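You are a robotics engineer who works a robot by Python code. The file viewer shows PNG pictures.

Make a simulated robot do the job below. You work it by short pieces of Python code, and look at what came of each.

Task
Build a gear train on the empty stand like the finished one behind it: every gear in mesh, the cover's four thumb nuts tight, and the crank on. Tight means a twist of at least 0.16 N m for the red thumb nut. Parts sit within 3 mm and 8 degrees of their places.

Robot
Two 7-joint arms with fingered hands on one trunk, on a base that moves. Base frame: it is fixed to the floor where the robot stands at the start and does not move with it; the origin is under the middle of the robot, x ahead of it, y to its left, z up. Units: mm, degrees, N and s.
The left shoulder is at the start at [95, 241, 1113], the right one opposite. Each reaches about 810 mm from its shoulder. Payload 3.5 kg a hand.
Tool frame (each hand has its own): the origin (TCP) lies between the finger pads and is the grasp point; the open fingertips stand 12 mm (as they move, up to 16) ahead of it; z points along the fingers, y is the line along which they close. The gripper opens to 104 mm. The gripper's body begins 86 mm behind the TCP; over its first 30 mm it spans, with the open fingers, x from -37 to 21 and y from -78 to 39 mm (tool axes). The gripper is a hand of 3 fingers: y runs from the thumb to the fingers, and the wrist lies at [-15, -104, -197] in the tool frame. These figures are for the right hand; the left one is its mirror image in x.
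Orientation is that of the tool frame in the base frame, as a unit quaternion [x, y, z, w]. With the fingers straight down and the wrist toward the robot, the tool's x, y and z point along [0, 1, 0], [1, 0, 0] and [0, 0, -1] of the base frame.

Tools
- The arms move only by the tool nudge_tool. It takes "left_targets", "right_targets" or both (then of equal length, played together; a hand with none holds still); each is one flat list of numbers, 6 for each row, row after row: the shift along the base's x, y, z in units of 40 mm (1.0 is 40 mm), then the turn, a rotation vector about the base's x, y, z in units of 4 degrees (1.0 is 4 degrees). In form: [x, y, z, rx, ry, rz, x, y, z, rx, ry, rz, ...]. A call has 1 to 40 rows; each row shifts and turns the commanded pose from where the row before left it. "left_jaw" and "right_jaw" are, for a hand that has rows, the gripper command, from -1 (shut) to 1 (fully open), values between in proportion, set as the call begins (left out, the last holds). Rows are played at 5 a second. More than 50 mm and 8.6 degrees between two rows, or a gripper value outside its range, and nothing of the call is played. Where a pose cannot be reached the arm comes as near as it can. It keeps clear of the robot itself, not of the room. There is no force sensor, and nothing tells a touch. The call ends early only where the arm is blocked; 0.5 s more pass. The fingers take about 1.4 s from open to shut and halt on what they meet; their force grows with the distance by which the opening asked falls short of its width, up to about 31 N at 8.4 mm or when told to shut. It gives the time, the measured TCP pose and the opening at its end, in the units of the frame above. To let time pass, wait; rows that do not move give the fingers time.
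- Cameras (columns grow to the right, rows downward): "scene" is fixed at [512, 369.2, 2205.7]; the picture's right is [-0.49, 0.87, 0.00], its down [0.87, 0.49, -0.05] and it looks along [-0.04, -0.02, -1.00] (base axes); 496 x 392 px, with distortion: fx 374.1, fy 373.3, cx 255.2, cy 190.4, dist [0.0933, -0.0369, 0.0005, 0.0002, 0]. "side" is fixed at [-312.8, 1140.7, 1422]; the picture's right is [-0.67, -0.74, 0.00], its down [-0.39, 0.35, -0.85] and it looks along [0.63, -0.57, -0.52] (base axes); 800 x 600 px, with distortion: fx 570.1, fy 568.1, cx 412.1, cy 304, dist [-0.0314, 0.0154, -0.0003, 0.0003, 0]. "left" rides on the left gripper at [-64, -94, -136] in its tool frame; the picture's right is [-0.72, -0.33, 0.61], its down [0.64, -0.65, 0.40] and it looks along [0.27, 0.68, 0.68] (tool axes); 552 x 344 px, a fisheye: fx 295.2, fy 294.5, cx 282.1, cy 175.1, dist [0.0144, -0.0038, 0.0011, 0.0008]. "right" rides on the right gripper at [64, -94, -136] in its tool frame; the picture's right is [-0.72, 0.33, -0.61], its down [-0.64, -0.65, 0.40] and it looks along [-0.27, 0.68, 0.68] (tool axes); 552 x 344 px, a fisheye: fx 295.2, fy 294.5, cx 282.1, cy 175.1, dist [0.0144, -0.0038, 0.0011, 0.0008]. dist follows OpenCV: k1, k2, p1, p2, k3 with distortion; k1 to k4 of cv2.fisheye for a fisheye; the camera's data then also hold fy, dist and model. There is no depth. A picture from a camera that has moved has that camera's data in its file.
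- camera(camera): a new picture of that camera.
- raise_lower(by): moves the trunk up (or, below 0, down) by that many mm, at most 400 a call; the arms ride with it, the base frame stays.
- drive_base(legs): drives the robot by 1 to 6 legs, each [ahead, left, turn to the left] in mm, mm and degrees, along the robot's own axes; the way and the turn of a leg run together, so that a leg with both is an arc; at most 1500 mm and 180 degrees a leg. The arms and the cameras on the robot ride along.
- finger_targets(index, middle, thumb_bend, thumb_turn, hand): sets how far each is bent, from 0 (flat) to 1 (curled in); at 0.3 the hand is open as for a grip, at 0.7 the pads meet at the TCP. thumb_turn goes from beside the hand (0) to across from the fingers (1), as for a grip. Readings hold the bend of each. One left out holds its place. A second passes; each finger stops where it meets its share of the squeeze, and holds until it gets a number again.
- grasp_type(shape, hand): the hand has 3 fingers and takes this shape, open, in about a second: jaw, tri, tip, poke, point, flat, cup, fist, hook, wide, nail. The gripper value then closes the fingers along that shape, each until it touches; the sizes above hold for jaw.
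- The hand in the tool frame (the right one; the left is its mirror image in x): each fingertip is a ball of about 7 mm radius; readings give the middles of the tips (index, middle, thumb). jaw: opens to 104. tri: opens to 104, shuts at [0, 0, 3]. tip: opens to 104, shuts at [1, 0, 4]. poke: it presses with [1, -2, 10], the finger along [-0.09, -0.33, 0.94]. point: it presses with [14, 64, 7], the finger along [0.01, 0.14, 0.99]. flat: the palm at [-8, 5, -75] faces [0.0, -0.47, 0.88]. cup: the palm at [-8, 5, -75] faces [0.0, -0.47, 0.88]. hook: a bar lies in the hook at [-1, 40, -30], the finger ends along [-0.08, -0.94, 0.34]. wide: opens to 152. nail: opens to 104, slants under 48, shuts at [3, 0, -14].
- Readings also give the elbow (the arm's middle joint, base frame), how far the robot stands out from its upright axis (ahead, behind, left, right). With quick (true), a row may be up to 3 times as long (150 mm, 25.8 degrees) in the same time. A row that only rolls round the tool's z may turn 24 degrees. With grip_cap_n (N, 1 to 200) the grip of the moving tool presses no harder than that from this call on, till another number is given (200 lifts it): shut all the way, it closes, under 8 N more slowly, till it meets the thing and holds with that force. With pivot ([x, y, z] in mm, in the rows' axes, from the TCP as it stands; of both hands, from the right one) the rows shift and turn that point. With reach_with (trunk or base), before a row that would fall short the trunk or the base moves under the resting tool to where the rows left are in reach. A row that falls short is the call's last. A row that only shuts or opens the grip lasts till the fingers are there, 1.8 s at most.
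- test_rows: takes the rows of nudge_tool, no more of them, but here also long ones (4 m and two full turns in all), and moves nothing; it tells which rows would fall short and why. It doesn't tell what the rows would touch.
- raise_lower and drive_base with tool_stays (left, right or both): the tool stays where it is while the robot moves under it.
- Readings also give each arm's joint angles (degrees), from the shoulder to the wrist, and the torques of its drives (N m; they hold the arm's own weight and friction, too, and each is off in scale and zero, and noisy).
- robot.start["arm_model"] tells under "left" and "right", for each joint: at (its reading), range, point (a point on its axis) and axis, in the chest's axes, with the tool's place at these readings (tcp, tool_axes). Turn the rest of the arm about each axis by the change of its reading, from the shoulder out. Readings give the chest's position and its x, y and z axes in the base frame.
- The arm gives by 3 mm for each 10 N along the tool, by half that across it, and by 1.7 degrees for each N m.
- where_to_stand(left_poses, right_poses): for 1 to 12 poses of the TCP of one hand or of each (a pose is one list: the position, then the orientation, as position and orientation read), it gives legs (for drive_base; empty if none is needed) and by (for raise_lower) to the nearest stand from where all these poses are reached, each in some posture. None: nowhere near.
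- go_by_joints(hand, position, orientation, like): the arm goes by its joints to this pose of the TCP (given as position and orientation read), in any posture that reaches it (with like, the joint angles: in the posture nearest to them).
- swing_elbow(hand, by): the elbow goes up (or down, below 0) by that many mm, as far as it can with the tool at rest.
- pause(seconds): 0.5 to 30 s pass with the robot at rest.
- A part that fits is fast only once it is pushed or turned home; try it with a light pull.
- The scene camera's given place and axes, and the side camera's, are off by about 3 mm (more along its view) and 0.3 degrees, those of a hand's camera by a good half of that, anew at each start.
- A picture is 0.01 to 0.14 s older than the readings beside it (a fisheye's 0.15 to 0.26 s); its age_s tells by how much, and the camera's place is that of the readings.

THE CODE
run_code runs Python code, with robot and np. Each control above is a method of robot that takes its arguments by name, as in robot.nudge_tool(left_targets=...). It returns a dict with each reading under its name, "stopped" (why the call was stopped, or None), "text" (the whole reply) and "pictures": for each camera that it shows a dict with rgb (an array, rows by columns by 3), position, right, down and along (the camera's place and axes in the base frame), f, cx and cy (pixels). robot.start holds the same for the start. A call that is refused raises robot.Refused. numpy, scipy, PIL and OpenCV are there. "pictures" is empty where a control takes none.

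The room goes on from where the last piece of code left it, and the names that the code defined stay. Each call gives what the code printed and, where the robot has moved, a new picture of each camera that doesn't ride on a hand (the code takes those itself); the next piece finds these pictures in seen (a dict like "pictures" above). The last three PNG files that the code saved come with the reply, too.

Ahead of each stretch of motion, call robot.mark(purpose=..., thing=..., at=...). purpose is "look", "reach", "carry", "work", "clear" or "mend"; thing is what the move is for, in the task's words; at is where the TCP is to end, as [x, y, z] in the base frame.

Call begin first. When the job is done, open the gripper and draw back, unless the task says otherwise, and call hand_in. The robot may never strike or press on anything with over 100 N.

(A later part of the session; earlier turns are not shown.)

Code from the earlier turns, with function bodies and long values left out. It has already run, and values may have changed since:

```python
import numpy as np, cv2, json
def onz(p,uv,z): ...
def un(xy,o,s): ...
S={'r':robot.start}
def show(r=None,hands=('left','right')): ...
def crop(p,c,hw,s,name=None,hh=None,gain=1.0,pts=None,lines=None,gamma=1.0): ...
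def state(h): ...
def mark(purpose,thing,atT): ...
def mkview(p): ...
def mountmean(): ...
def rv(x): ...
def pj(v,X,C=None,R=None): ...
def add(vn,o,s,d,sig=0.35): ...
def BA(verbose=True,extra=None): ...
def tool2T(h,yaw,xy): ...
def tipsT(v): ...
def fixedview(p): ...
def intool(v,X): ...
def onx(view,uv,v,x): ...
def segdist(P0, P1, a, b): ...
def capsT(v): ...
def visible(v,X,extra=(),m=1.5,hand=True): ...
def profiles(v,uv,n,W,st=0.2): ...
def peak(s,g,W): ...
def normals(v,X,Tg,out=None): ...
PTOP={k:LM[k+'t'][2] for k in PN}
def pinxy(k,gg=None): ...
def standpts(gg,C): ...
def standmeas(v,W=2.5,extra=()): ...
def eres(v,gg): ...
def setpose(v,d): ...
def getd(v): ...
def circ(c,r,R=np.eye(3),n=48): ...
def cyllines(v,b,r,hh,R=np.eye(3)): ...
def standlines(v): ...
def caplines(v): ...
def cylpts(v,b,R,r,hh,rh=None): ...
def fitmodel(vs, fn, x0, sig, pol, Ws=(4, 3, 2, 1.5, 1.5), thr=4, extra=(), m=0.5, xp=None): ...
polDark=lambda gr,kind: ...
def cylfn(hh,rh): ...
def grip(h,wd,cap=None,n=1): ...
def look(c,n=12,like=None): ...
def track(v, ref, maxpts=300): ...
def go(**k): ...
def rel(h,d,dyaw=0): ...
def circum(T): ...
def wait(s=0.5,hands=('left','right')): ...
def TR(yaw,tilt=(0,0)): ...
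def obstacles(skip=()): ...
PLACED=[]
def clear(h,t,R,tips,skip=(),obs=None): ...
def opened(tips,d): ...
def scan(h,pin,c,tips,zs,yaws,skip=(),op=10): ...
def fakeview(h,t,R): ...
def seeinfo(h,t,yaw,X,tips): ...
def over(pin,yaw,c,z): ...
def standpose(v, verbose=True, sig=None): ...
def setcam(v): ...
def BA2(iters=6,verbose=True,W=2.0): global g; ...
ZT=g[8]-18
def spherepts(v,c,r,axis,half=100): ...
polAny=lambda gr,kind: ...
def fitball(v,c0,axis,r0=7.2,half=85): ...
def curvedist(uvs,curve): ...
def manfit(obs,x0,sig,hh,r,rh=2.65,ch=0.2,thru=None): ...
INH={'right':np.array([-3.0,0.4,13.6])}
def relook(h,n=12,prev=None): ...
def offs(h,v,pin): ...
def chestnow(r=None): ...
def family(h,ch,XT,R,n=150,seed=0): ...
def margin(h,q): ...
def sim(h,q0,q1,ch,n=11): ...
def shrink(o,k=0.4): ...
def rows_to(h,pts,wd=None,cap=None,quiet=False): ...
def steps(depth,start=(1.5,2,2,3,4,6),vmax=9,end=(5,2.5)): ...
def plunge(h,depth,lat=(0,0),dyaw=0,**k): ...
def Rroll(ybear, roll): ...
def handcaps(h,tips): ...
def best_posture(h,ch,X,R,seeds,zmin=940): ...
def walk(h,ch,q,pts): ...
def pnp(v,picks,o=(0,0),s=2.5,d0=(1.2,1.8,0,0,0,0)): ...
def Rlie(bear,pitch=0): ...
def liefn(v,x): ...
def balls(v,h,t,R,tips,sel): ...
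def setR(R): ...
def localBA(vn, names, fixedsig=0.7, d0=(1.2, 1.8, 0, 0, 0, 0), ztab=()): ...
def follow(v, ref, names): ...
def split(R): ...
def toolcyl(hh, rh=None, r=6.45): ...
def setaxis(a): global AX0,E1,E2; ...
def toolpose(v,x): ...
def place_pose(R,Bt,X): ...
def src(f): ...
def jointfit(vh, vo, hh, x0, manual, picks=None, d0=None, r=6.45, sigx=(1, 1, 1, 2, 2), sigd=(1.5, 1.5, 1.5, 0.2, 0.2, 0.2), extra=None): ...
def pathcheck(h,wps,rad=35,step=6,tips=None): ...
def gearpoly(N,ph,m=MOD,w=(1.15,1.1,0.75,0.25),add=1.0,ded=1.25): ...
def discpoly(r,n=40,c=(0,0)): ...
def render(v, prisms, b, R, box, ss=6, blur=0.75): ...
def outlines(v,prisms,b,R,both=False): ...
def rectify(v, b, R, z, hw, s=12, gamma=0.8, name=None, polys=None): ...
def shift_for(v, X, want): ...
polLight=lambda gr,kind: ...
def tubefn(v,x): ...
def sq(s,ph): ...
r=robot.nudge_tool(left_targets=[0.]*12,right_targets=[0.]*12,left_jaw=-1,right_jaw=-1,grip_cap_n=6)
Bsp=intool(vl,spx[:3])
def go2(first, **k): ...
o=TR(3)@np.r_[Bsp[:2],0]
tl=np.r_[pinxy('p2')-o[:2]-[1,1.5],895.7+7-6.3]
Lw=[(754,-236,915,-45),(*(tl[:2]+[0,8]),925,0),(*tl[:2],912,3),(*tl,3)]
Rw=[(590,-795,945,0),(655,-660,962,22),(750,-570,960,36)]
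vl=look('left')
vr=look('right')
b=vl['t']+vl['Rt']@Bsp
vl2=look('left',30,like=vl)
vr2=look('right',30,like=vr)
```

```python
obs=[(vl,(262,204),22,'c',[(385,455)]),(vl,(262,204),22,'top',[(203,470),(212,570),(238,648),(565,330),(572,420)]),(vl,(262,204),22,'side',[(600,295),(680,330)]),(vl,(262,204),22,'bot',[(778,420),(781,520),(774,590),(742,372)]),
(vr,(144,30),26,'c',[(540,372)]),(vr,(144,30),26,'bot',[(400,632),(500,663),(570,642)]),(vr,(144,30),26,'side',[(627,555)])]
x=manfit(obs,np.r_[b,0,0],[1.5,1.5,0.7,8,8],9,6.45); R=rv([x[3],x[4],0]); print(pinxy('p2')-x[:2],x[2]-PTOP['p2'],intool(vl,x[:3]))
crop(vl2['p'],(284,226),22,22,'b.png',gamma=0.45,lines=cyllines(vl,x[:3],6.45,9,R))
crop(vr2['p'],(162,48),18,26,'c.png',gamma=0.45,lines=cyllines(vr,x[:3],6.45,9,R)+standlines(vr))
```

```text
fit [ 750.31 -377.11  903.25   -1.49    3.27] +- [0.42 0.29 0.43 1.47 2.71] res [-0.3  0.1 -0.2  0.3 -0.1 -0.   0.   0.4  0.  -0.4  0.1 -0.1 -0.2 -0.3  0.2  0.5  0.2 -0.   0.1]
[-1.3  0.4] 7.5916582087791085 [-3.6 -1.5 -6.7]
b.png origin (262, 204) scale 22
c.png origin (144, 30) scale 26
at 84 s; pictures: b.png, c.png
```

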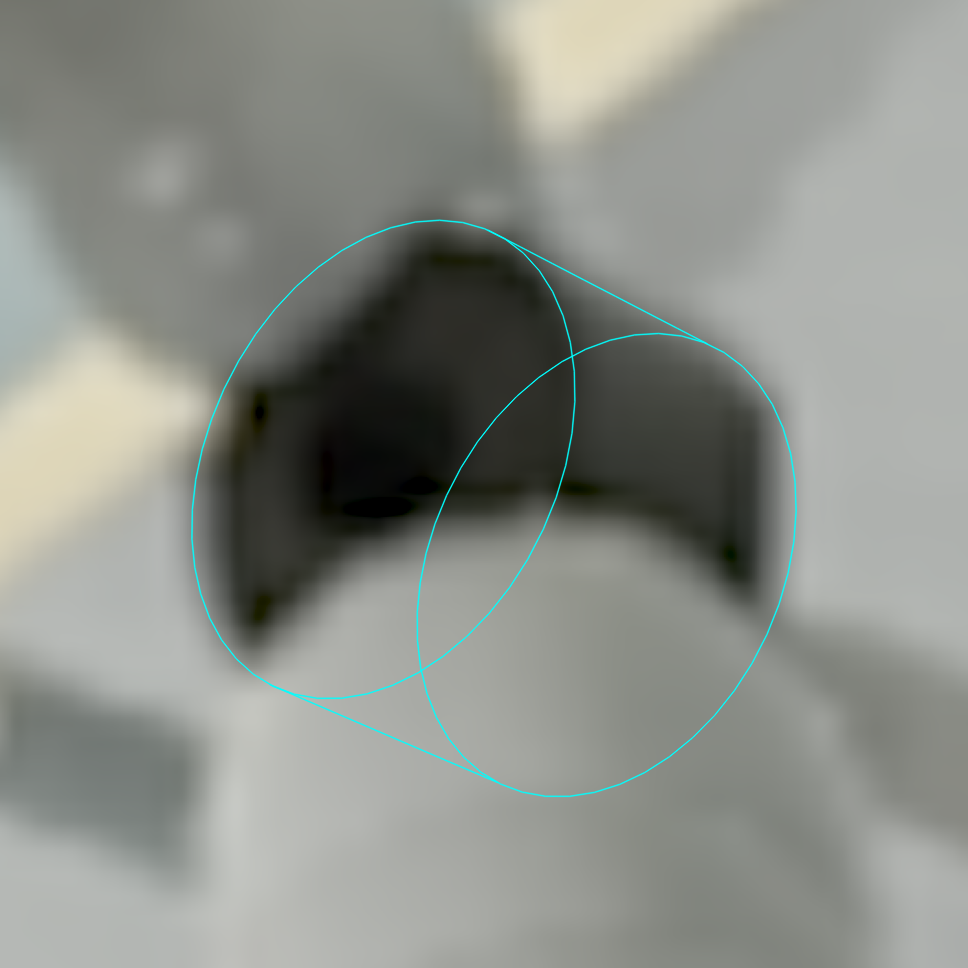

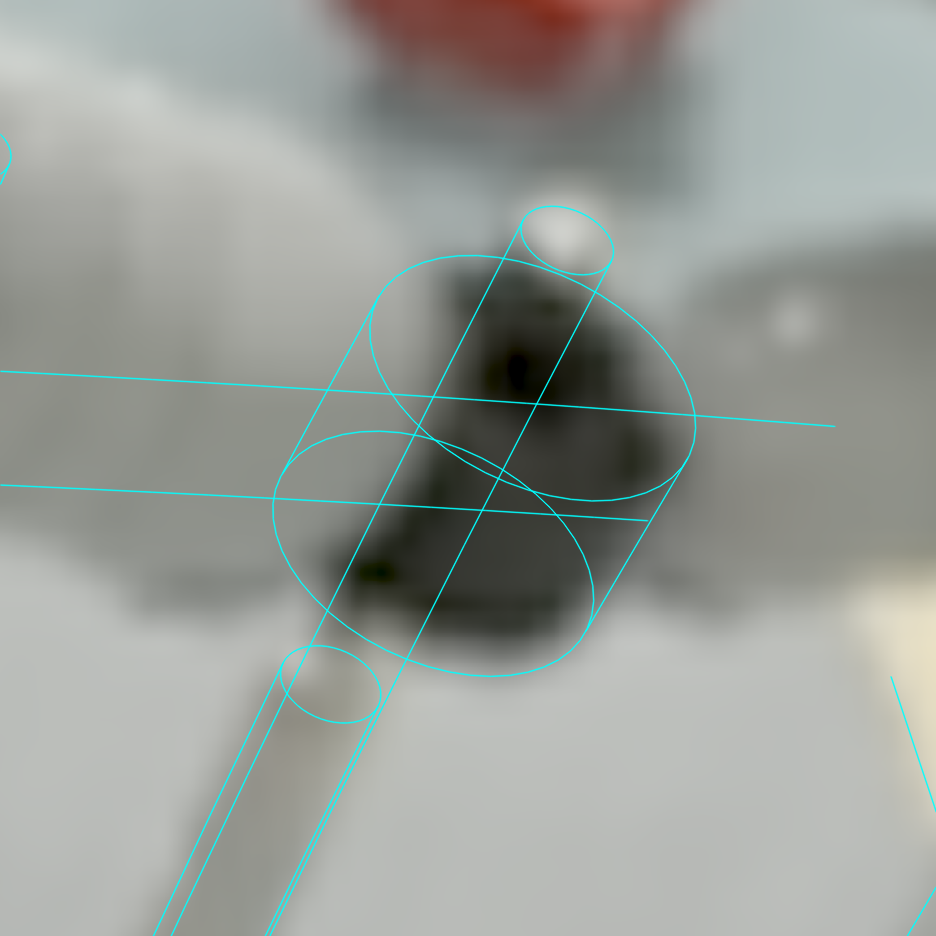

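```python
INH['left']=np.array([-3.45,-1.55,-6.5]); o=offs('left',vl,'p2'); c=shrink(o); s=state('left')
rows_to('left',[s+[c[0]*0.7,c[1]*0.7,-2,0,0,0],s+[c[0],c[1],-4,0,0,0],s+[c[0],c[1],-(o[2]-2.2),0,0,0]])
vl=relook('left',prev=vl); o=offs('left',vl,'p2')
```

```text
part bottom [ 750.3 -377.   903. ] pin-part [-1.2  0.3] gap 7.4
left T [ 749.4 -376.3  891.6] yaw 2.9 tilt [ 0.  -0.1] w 8.7 elb [ 596.3 -112.8 1195. ] q [ 119    2 -114   94   67  -70  104]
t 84.8 base T [ 206.9 -336.8] 57.3 chest [ 283.9 -333.3 1118.8] stopped None
  left cmd [ 748.4 -375.6  891.2    3.     0.     0. ] err [ 1.  -0.7  0.4] tips [[-3.4, 10.1, -13.7], [9.2, -2.2, -58.4], [-3.2, -13.9, -14.7]]
left stand fit [ 1.01  3.03  0.56  0.04  0.14 -0.07] +- [0.07 0.06 0.14] n 366 med 0.11 tcp [ 750.43 -373.24  892.16]
part bottom [ 749.  -376.8  898.7] pin-part [-0.  0.] gap 3.0
at 85 s; pictures: scene, side
```

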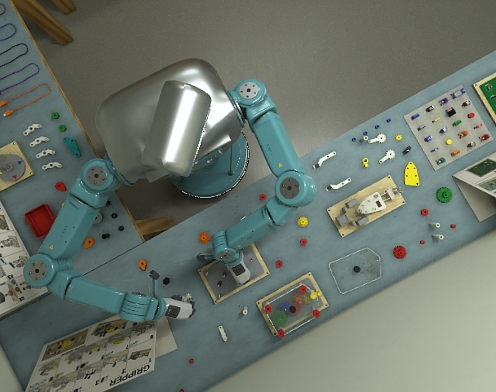

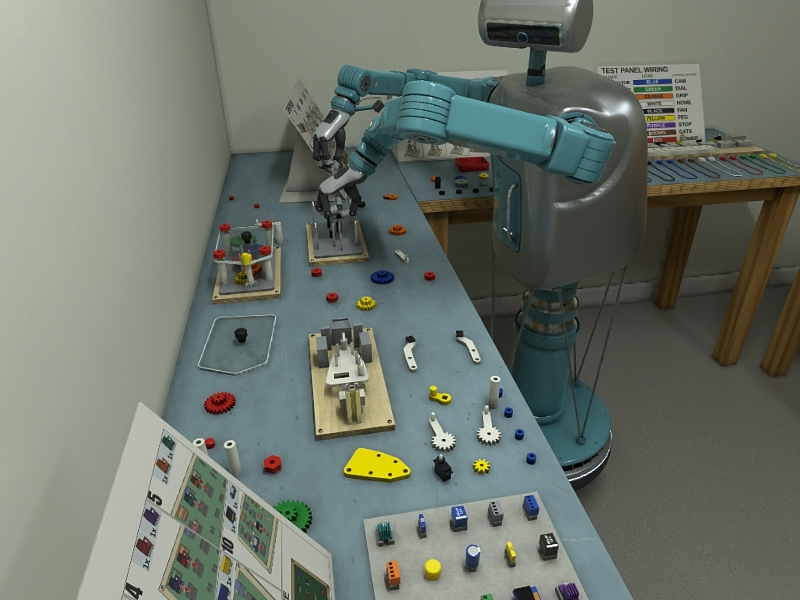

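```python
plunge('left',14,start=(1.5,2,2,2.5),vmax=4,end=(2.5,))
vl=relook('left',prev=vl); o=offs('left',vl,'p2'); b=vl['t']+vl['Rt']@INH['left']
crop(vl['p'],(284,226),30,16,'b.png',gamma=0.5,lines=cyllines(vl,b,6.45,9))
```

```text
left T [ 749.2 -375.5  877.4] yaw 2.9 tilt [-0.1 -0.1] w 8.7 elb [ 598.1 -113.3 1184. ] q [ 118    2 -115   94   65  -70  105]
t 86.5 base T [ 206.9 -336.8] 57.3 chest [ 283.9 -333.2 1118.8] stopped None
  left cmd [ 748.4 -375.6  877.2    3.     0.     0. ] err [0.7 0.1 0.2] tips [[-3.4, 10.1, -13.7], [9.2, -2.2, -58.4], [-3.2, -13.9, -14.7]]
left stand fit [ 0.91  2.04  0.16  0.08  0.18 -0.07] +- [0.07 0.05 0.13] n 334 med 0.10 tcp [ 750.07 -373.44  877.56]
part bottom [ 748.7 -377.   884.1] pin-part [0.3 0.2] gap -11.6
b.png origin (254, 196) scale 16
at 87 s; pictures: scene, side, b.png
```

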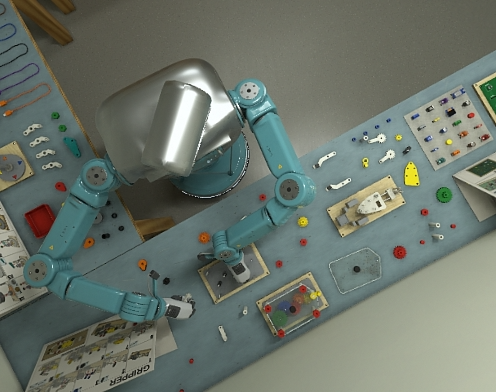

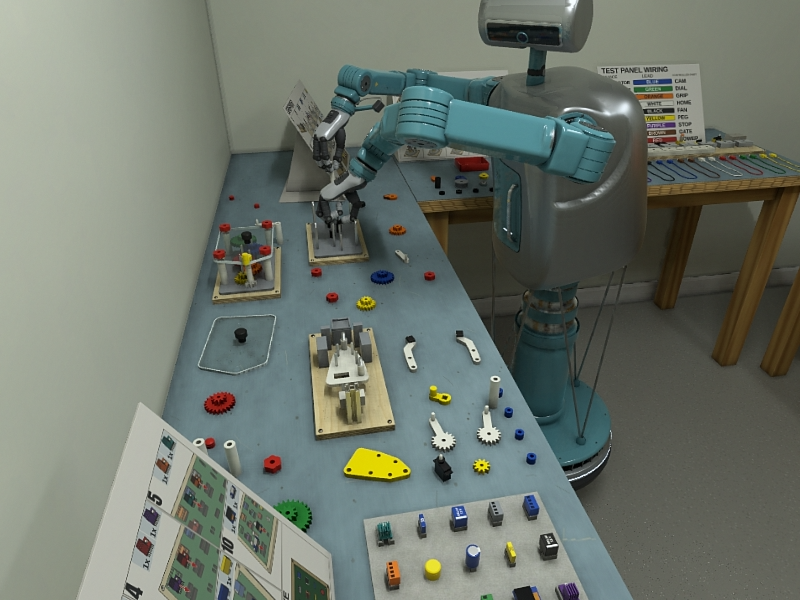

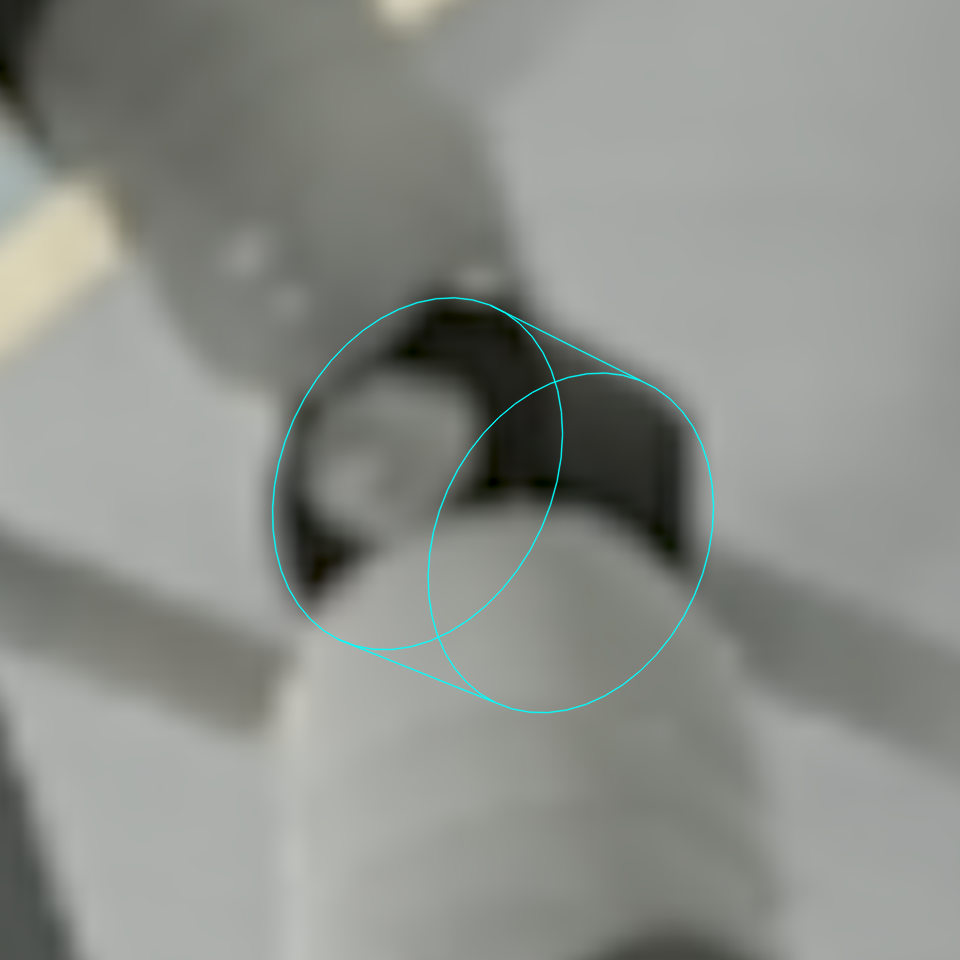

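```python
mark('clear','short spacer',rel('left',(0,0,45)))
grip('left',20)
vr=relook('right',prev=vr)
crop(vr['p'],(150,75),60,8,'a.png',lines=cyllines(vr,np.r_[pinxy('p2'),837.7],6.45,9),gamma=0.7)
PLACED.append((np.r_[pinxy('p2'),838],np.r_[pinxy('p2'),841],6.5,'p2'))
TG={'left':[[-6.3,14,4],[11.1,14,4],[0,-16.5,2.9]],'right':[[6.3,14,4],[-11.1,14,4],[0,-16.5,2.9]]}
scan('left','p1',[1.4,0],TG['left'],[890,880,870,858],range(-90,91,10),op=8)
```

```text
left T [ 749.1 -375.4  877.4] yaw 2.9 tilt [ 0.  -0.1] w 21.0 elb [ 598.1 -113.3 1184. ] q [ 118    2 -115   94   65  -70  105]
t 88.1 base T [ 206.9 -336.8] 57.3 chest [ 283.9 -333.3 1118.8] stopped None
tips [[-2.0, 16.5, -14.0], [9.3, -4.0, -48.1], [-2.3, -18.3, -15.3]] bend [0.72, 0.93, 0.5, 1.0]
right stand fit [ 2.46  3.09 -0.35  0.02 -0.02  0.15] +- [0.21 0.17 0.53] n 407 med 0.11 tcp [ 750.71 -567.83  960.35]
a.png origin (90, 15) scale 8
left p1 yaw -90 [(-3.5, 'p2'), (-5.1, 'p2'), (-5.1, 'p2'), (-5.3, 'p2')]
left p1 yaw -80 [(0.2, 'p2'), (-0.4, 'p2'), (-0.4, 'p2'), (-2.5, 'p0')]
left p1 yaw -70 [(4.5, 'p2'), (-1.1, 'p0'), (-4.3, 'p0'), (-7.2, 'p0')]
left p1 yaw -60 [(4.6, 'p0'), (-2.0, 'p0'), (-6.7, 'p0'), (-11.8, 'p0')]
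left p1 yaw -50 [(5.3, 'p0'), (-0.8, 'p0'), (-4.3, 'p0'), (-7.4, 'p0')]
left p1 yaw -40 [(6.2, 's2'), (1.9, 'p0'), (-0.1, 'p0'), (-2.6, 'p0')]
left p1 yaw -30 [(0.4, 's2'), (0.3, 's2'), (0.3, 's2'), (-1.2, 's2')]
left p1 yaw -20 [(-5.5, 's2'), (-6.1, 's2'), (-6.1, 's2'), (-8.1, 's2')]
left p1 yaw -10 [(-8.8, 's2'), (-10.4, 's2'), (-10.4, 's2'), (-10.5, 's2')]
left p1 yaw 0 [(-3.1, 's2'), (-3.5, 's2'), (-3.7, 's2'), (-3.8, 's2')]
left p1 yaw 10 [(1.9, 's2'), (-0.1, 's2'), (-2.7, 's2'), (-2.7, 's2')]
left p1 yaw 20 [(-1.3, 's2'), (-4.2, 's2'), (-8.2, 's2'), (-8.2, 's2')]
left p1 yaw 30 [(-1.3, 's2'), (-3.9, 's2'), (-7.4, 's2'), (-7.4, 's2')]
left p1 yaw 40 [(-0.6, 'p2'), (-3.7, 'p2'), (-3.7, 'p2'), (-3.7, 'p2')]
left p1 yaw 50 [(-3.8, 'p2'), (-8.7, 'p2'), (-8.8, 'p2'), (-8.8, 'p2')]
left p1 yaw 60 [(-4.3, 'p2'), (-10.2, 'p2'), (-10.5, 'p2'), (-10.5, 'p2')]
left p1 yaw 70 [(-1.4, 'p2'), (-5.2, 'p2'), (-5.2, 'p2'), (-5.2, 'p2')]
left p1 yaw 80 [(2.6, 'p2'), (-0.1, 'p2'), (-0.8, 'p0'), (-0.8, 'p0')]
left p1 yaw 90 [(4.3, 'p0'), (-2.9, 'p0'), (-5.1, 'p0'), (-5.1, 'p0')]
at 88 s; pictures: scene, side, a.png
```

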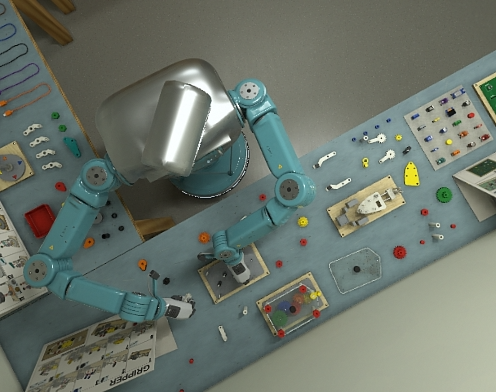

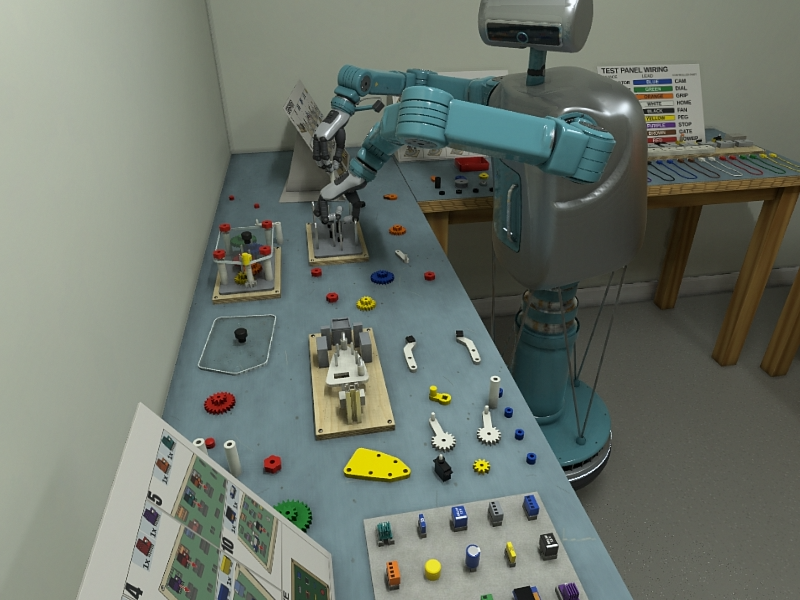

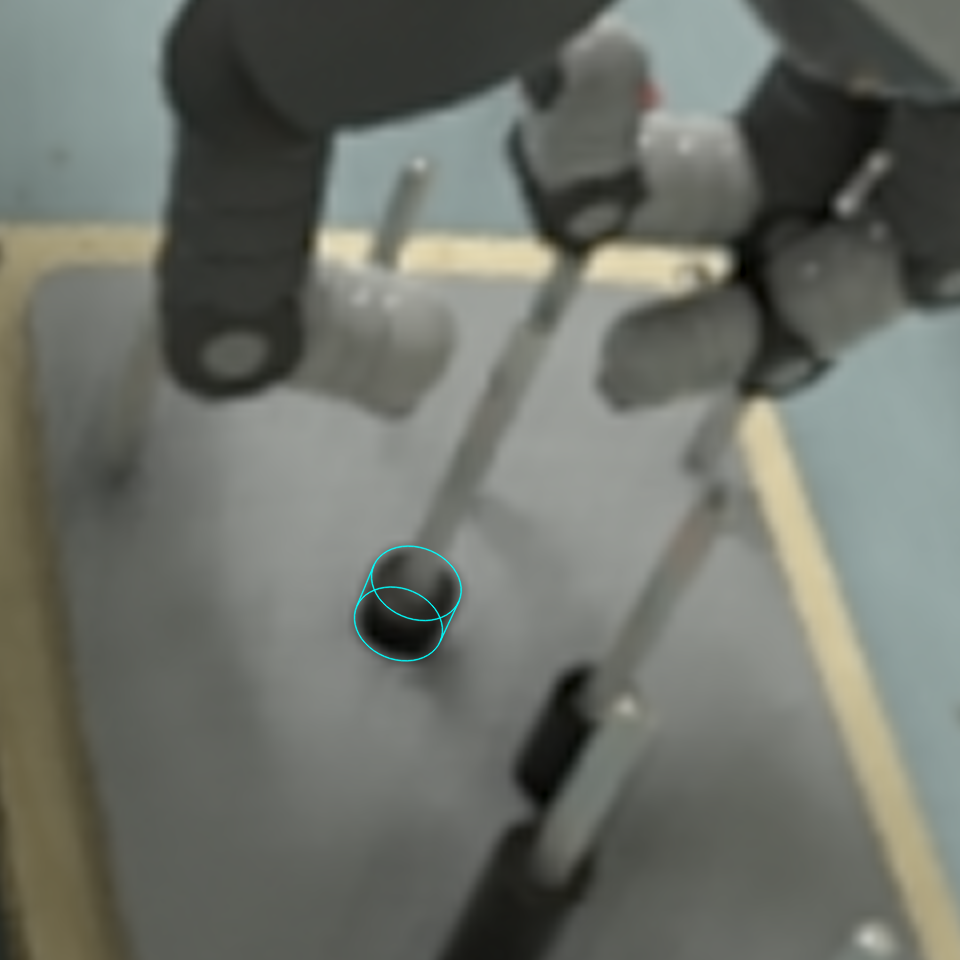

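```python
Lw=[rel('left',(0,0,40)),(735,-290,925,-15),(716,-110,905,-43),(715,-101,872,-45)]
mark('reach','yellow gear',(716,-100,839.5))
pathcheck('left',Lw,rad=22,step=5)
go(L=Lw,rad=22)
S['r']=robot.grasp_type(shape='jaw',hand='left'); show(hands=('left',)); print(S['r']['left_fingertips'])
vl=look('left'); setpose(vl,np.array([1.3,2.4,0.5,0,0,0])); standpose(vl,sig=np.array([2.5]*3+[0.25]*3))
crop(vl['p'],(276,172),276,2.5,'b.png',hh=172,lines=standlines(vl),gamma=0.8)
rectify(vl,np.r_[716.6,-99.1,ZT],np.eye(3),17,30,s=14,name='a.png',polys=[gearpoly(10,0)])
```

```text
left [ 748. -376.  877.    3.    0.    0.] q [ 118    2 -115   94   65  -70  105] e 0.0 elbow [ 599. -112. 1184.] (6.3, 'p2')
left [ 738. -309.  923.  -11.    0.    0.] q [ 125   20 -114  110   65  -62   90] e 0.0 elbow [ 580.  -18. 1216.] (44.7, 's1')
left [ 726. -206.  916.  -28.    0.    0.] q [ 128   43 -121  120   66  -46   61] e 0.0 elbow [ 525.   95. 1203.] (107.6, 'p0')
left [ 716. -107.  893.  -44.    0.    0.] q [ 130   62 -129  117   89  -35   11] e 0.0 elbow [ 458.  161. 1174.] (184.1, 'p0')
left [ 715. -101.  873.  -45.    0.    0.] q [ 127   62 -130  116   88  -33    7] e 0.0 elbow [ 459.  163. 1166.] (184.6, 'p0')
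worst (14.8, 'p2', array([ 748., -376.,  898.,    3.,    0.,    0.]))
left T [ 716.6 -103.3  872.5] yaw -45.0 tilt [ 0.1 -0.4] w 21.0 elb [ 453.3  164.5 1147.7] q [ 121   64 -122  116   86  -36    7]
t 90.6 base T [ 206.8 -336.8] 57.3 chest [ 283.7 -334.  1117.4] stopped None
  left cmd [ 715. -101.  872.  -45.    0.    0.] err [ 1.6 -2.3  0.5] tips [[-2.0, 16.5, -14.0], [7.1, -4.5, -47.0], [-2.3, -18.3, -15.3]]
  > left joints allow a turn about the tool's z of: [180.0, -170.0]
left T [ 716.7 -103.5  872.5] yaw -44.9 tilt [ 0.1 -0.1] w 97.3 elb [ 457.2  166.1 1150.4] q [ 121   64 -122  116   86  -37    8]
t 91.5 base T [ 206.9 -336.8] 57.3 chest [ 283.9 -333.8 1117.3] stopped None
[[-4.0, 53.9, 4.0], [11.9, 55.5, 4.5], [-0.8, -57.3, 1.8]]
left stand fit [-0.67  2.99  0.35  0.08 -0.11  0.01] +- [0.56 0.65 0.77] n 197 med 0.12 tcp [ 716.01 -100.46  872.85]
b.png origin (0, 0) scale 2.5
at 93 s; pictures: scene, side, b.png, a.png
```

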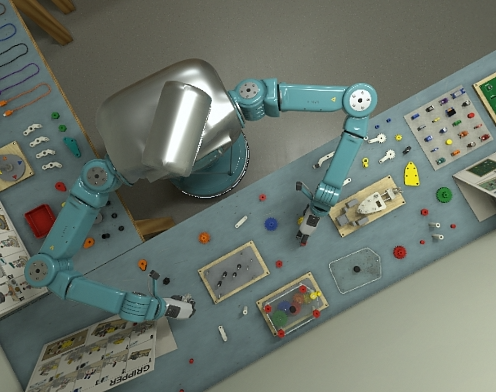

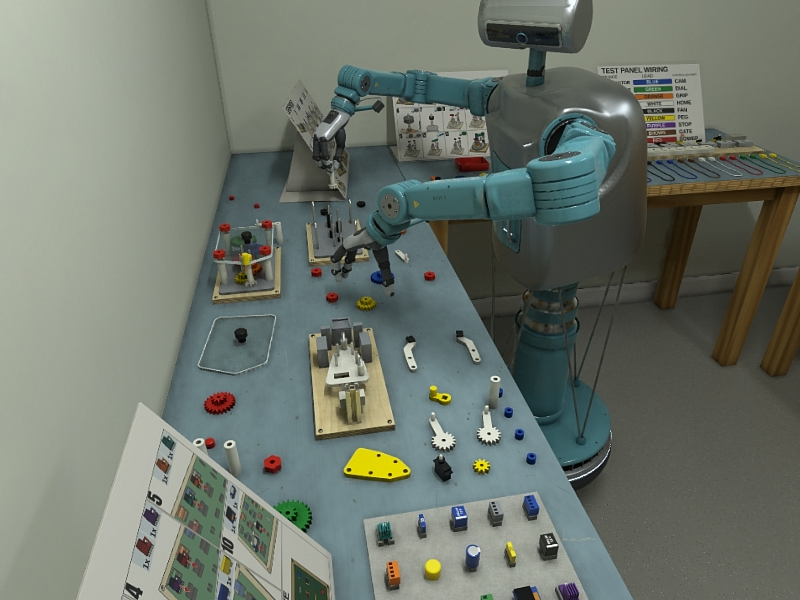

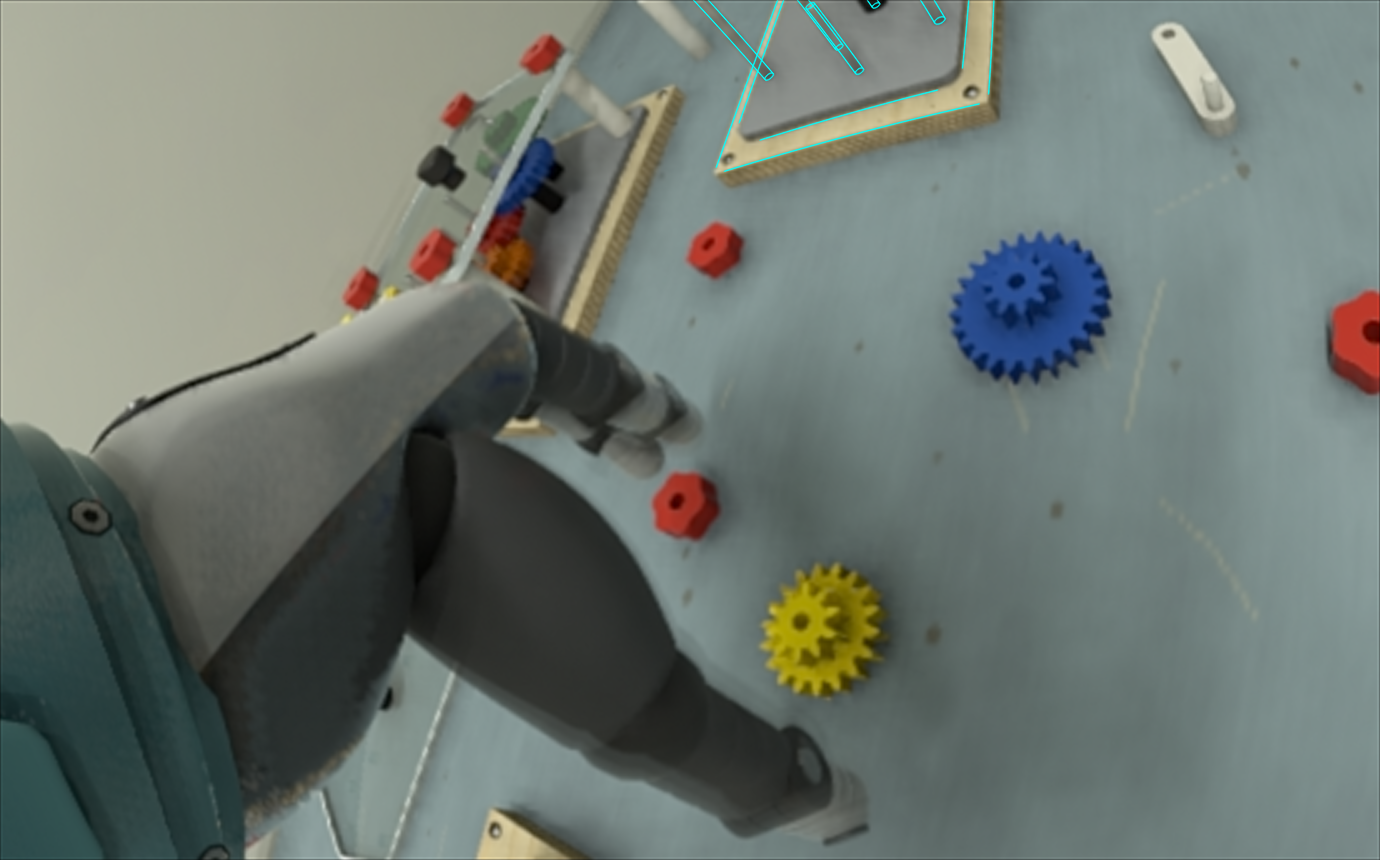

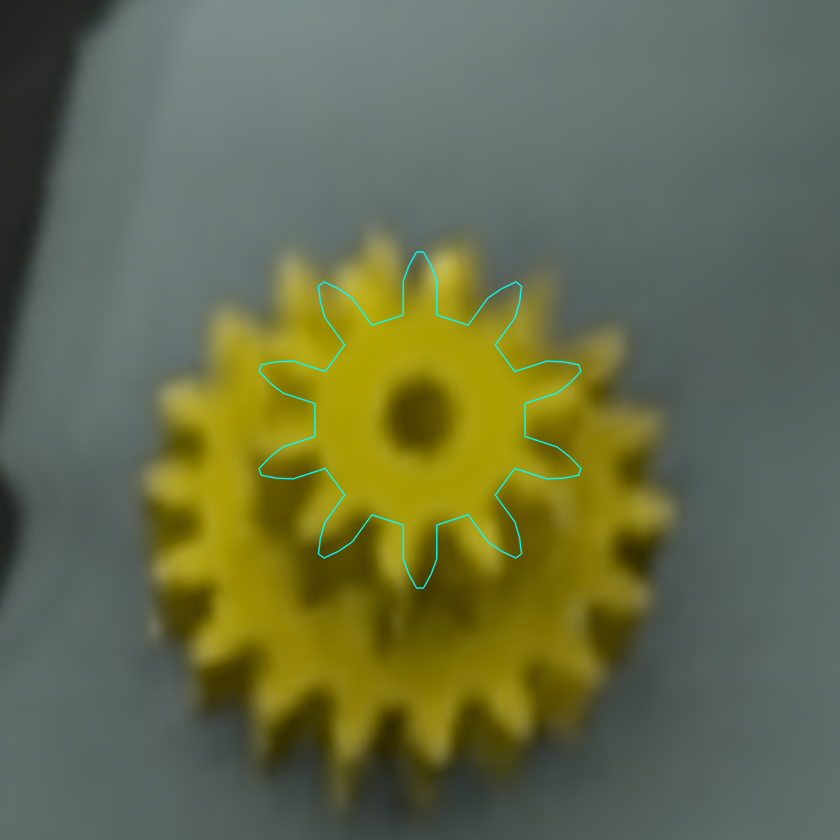

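```python
Yc=np.array([716.95,-99.0,ZT])
rectify(vl,Yc,np.eye(3),8,25,s=16,name='a.png',polys=[gearpoly(18,0)])
def target(h,v,X,yaw,c,z):
    # command that brings tool point c (x,y) over X at true TCP height z
    want=np.r_[X[:2]-(TR(yaw)@np.r_[c[0],c[1],0])[:2],z]; return (*(want-(v['t']-state(h)[:3])),yaw,0,0)
t=target('left',vl,Yc,-31.5,(1.3,0),840.3); print(t)
go(L=[(t[0],t[1],t[2]+14,-31.5),t],lw=40,v=9,w=4,ra=1.5,rb=3,rad=6,nmin=8)
pl=vl; vl=look('left'); setpose(vl,getd(pl)); standpose(vl,sig=np.array([2.5]*3+[0.25]*3))
print(intool(vl,Yc))
crop(vl['p'],(300,235),70,8,'b.png',hh=60,gamma=0.8,lines=outlines(vl,[(gearpoly(10,-9),8,17)],Yc,np.eye(3)))
```

```text
(np.float64(715.2636986757789), np.float64(-100.64646636065213), np.float64(839.4541588927101), -31.5, 0, 0)
left T [ 715.6 -101.4  839.5] yaw -31.7 tilt [ 0.  -0.1] w 40.0 elb [ 461.9  163.7 1133.2] q [ 115   63 -121  119   62  -38   38]
t 96.8 base T [ 206.9 -336.8] 57.3 chest [ 283.8 -333.9 1117.3] stopped None
  left cmd [ 715.3 -100.6  839.5  -31.5    0.     0. ] err [ 0.4 -0.8  0. ] tips [[-6.6, 27.5, 4.1], [11.1, 26.1, 4.2], [0.0, -27.6, 3.0]]
  > left joints allow a turn about the tool's z of: [10.0, -140.0]
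left stand fit [ 1.33  0.94 -0.15  0.13  0.03  0.16] +- [0.84 0.96 1.1 ] n 84 med 0.15 tcp [ 716.94 -100.45  839.35]
[ 1.2 -0.8 19.7]
b.png origin (230, 175) scale 8
at 97 s; pictures: scene, side, a.png, b.png
```

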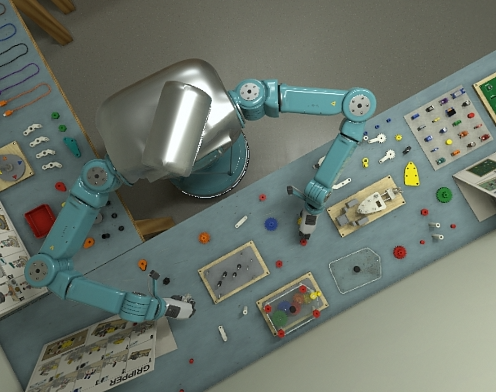

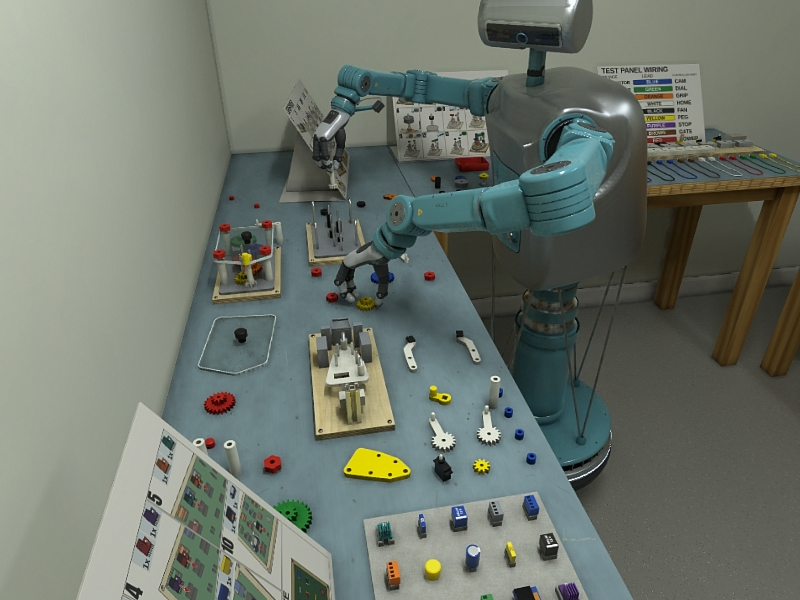

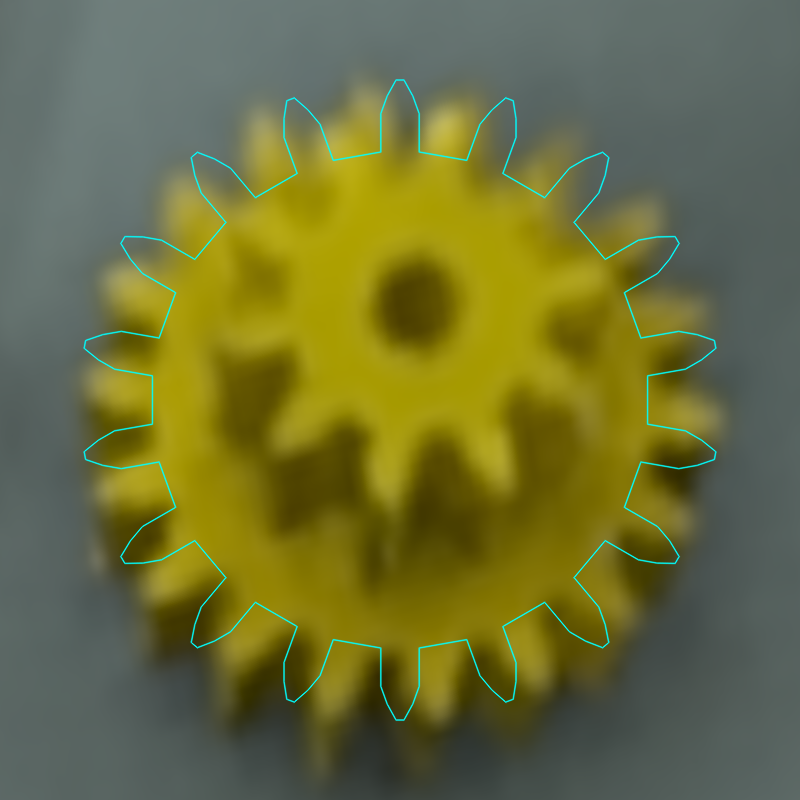

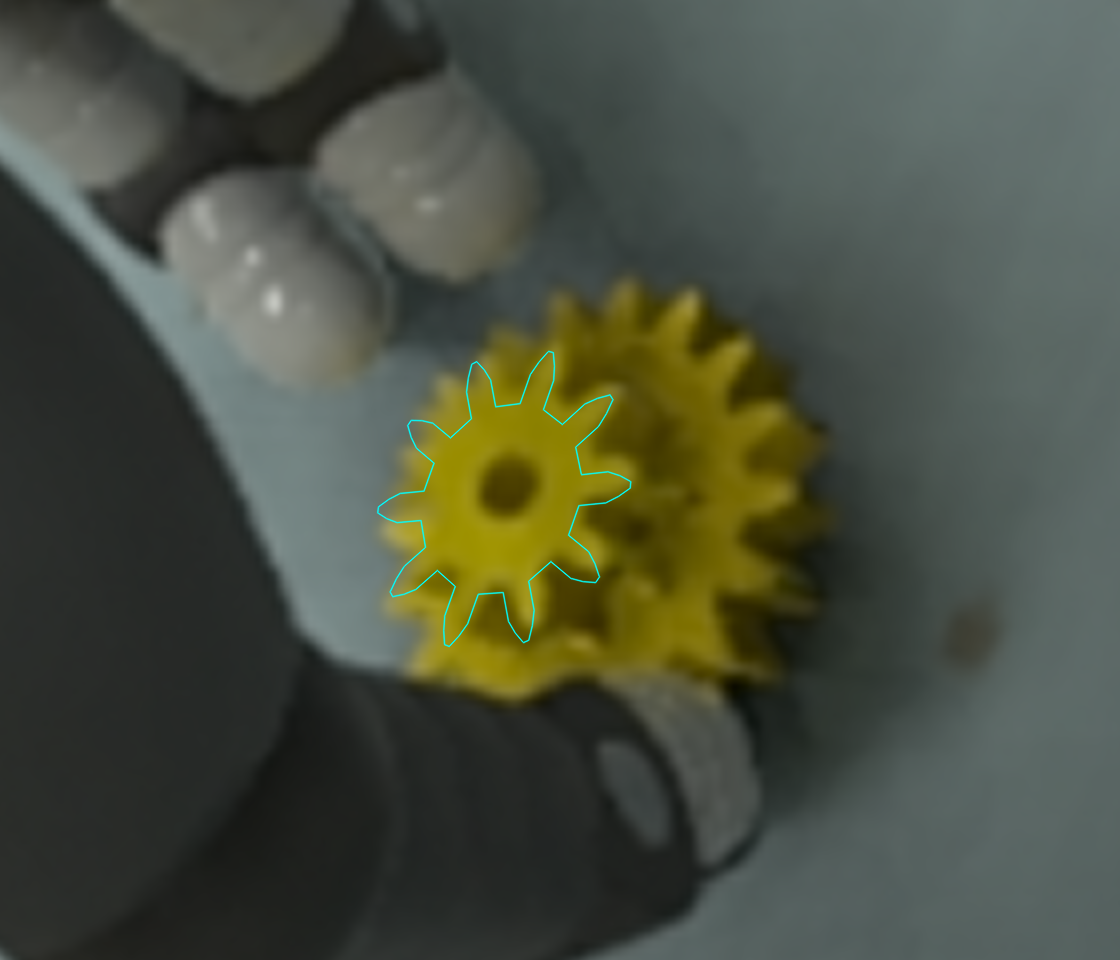

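```python
for zt in (839.3,840.3):
    d=getd(vl); d[2]=zt-vl['t0'][2]; setpose(vl,d); X=onz(vl,un((509,487),(230,175),8),ZT+17); print(zt,intool(vl,X), onz(vl,un((509,487),(230,175),8),ZT+17))
s=state('left'); rows_to('left',[s+[0,0,-0.7,0,0,0],s+[0,0,-0.7,0,0,0]],wd=-10,cap=8)
```

```text
839.3 [ 0.1 -0.6  2.6] [ 716.5 -100.1  836.7]
840.3 [0.5 0.1 3.6] [ 717.3 -100.   836.7]
left T [ 715.6 -101.3  839.2] yaw -31.7 tilt [ 0.  -0.1] w 22.2 elb [ 461.9  163.7 1133.2] q [ 115   63 -121  119   62  -38   38]
t 98.4 base T [ 206.9 -336.8] 57.3 chest [ 283.9 -333.8 1117.3] stopped None
  left cmd [ 715.3 -100.6  838.8  -31.5    0.     0. ] err [ 0.3 -0.7  0.4] tips [[-5.4, 18.7, 3.9], [11.0, 19.2, 3.5], [-0.1, -17.5, 2.7]]
at 98 s; pictures: scene, side
```

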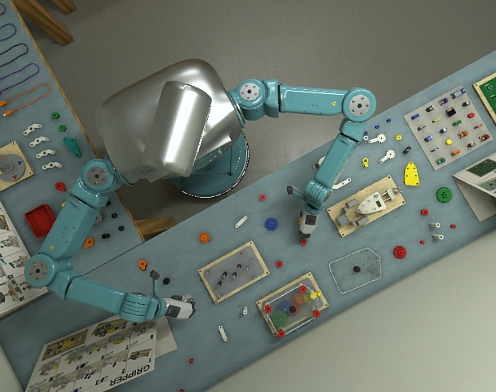

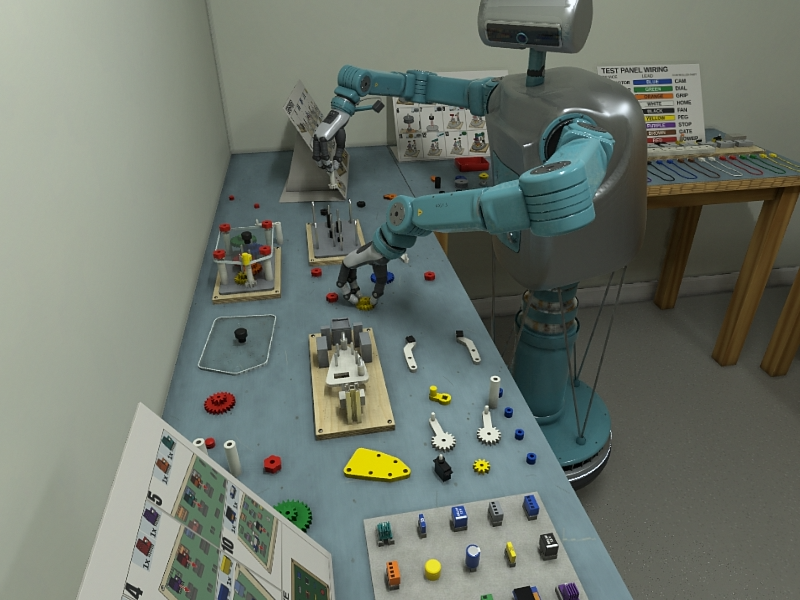

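```python
pl=vl; vl=look('left'); setpose(vl,getd(pl))
r=robot.camera(camera='left'); print(r['left_fingertips'],r['left_grip_width'],r['time'])
crop(vl['p'],(300,235),70,8,'b.png',hh=60,gamma=0.8)
```

```text
Traceback (most recent call last):
  File "code93", line 2, in <module>
    r=robot.camera(camera='left'); print(r['left_fingertips'],r['left_grip_width'],r['time'])
                                         ~^^^^^^^^^^^^^^^^^^^
KeyError: 'left_fingertips'
at 98 s; pictures: none, as the robot has not moved
```

```python
print(r['text'])
crop(vl['p'],(300,235),70,8,'b.png',hh=60,gamma=0.8,pts=pj(vl,tipsT(vl)))
```

```text
taken
b.png origin (230, 175) scale 8
at 98 s; pictures: b.png
```

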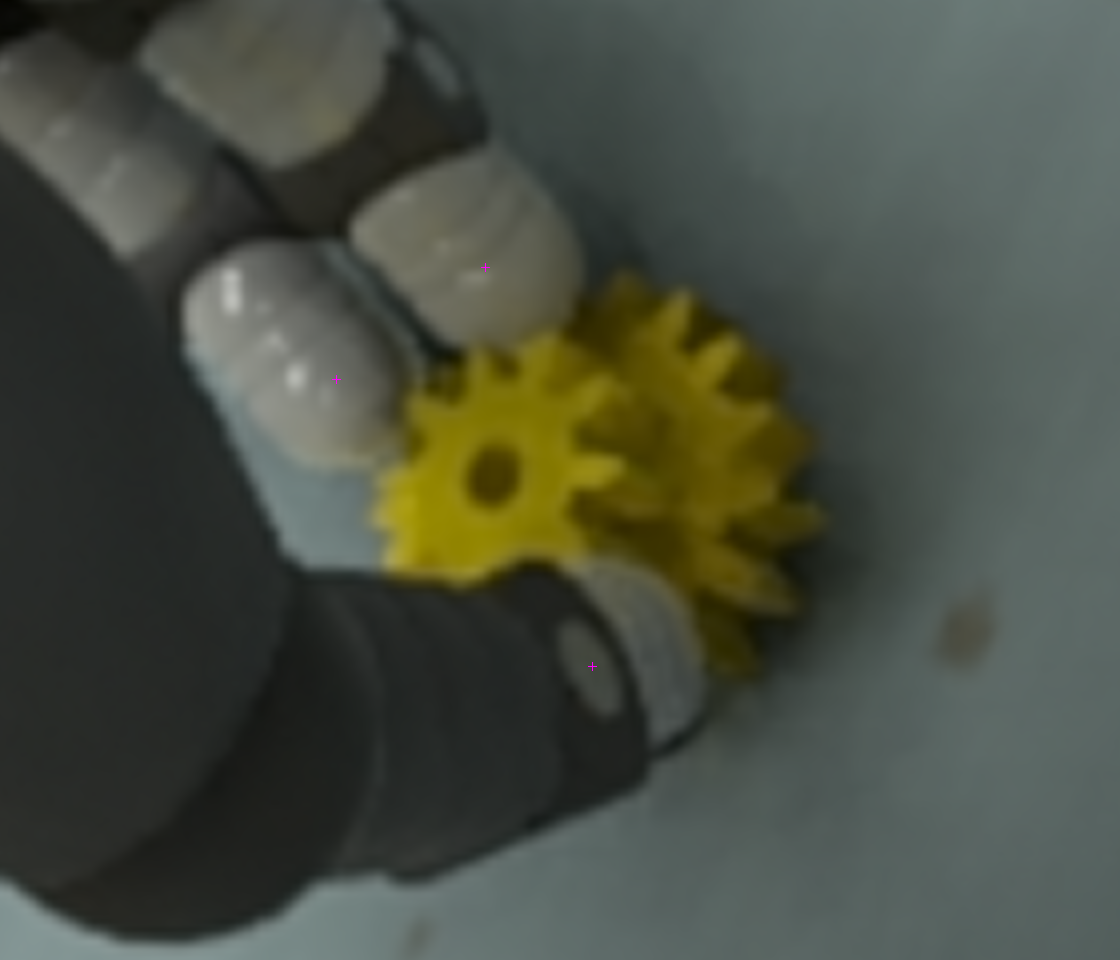

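```python
mark('carry','yellow gear',(*pinxy('p1'),891))
go(L=[rel('left',(0,0,20))],v=8,ra=1.5,rb=0.5)
v_on=vl; vl=look('left'); setpose(vl,getd(pl))
crop(vl['p'],(300,235),70,8,'b.png',hh=60,gamma=0.8,pts=pj(vl,tipsT(vl)))
```

```text
left T [ 715.5 -101.5  859.8] yaw -31.7 tilt [ 0.  -0.1] w 19.7 elb [ 456.4  167.4 1141.7] q [ 118   64 -120  120   66  -40   36]
t 99.4 base T [ 206.9 -336.8] 57.3 chest [ 283.8 -333.8 1117.4] stopped None
  left cmd [ 715.3 -100.6  858.8  -31.5    0.     0. ] err [ 0.3 -0.8  1. ] tips [[-7.0, 18.3, 3.6], [10.2, 20.0, 4.0], [-0.1, -17.5, 2.7]]
  > left joints allow a turn about the tool's z of: [10.0, -140.0]
b.png origin (230, 175) scale 8
at 99 s; pictures: scene, side, b.png
```

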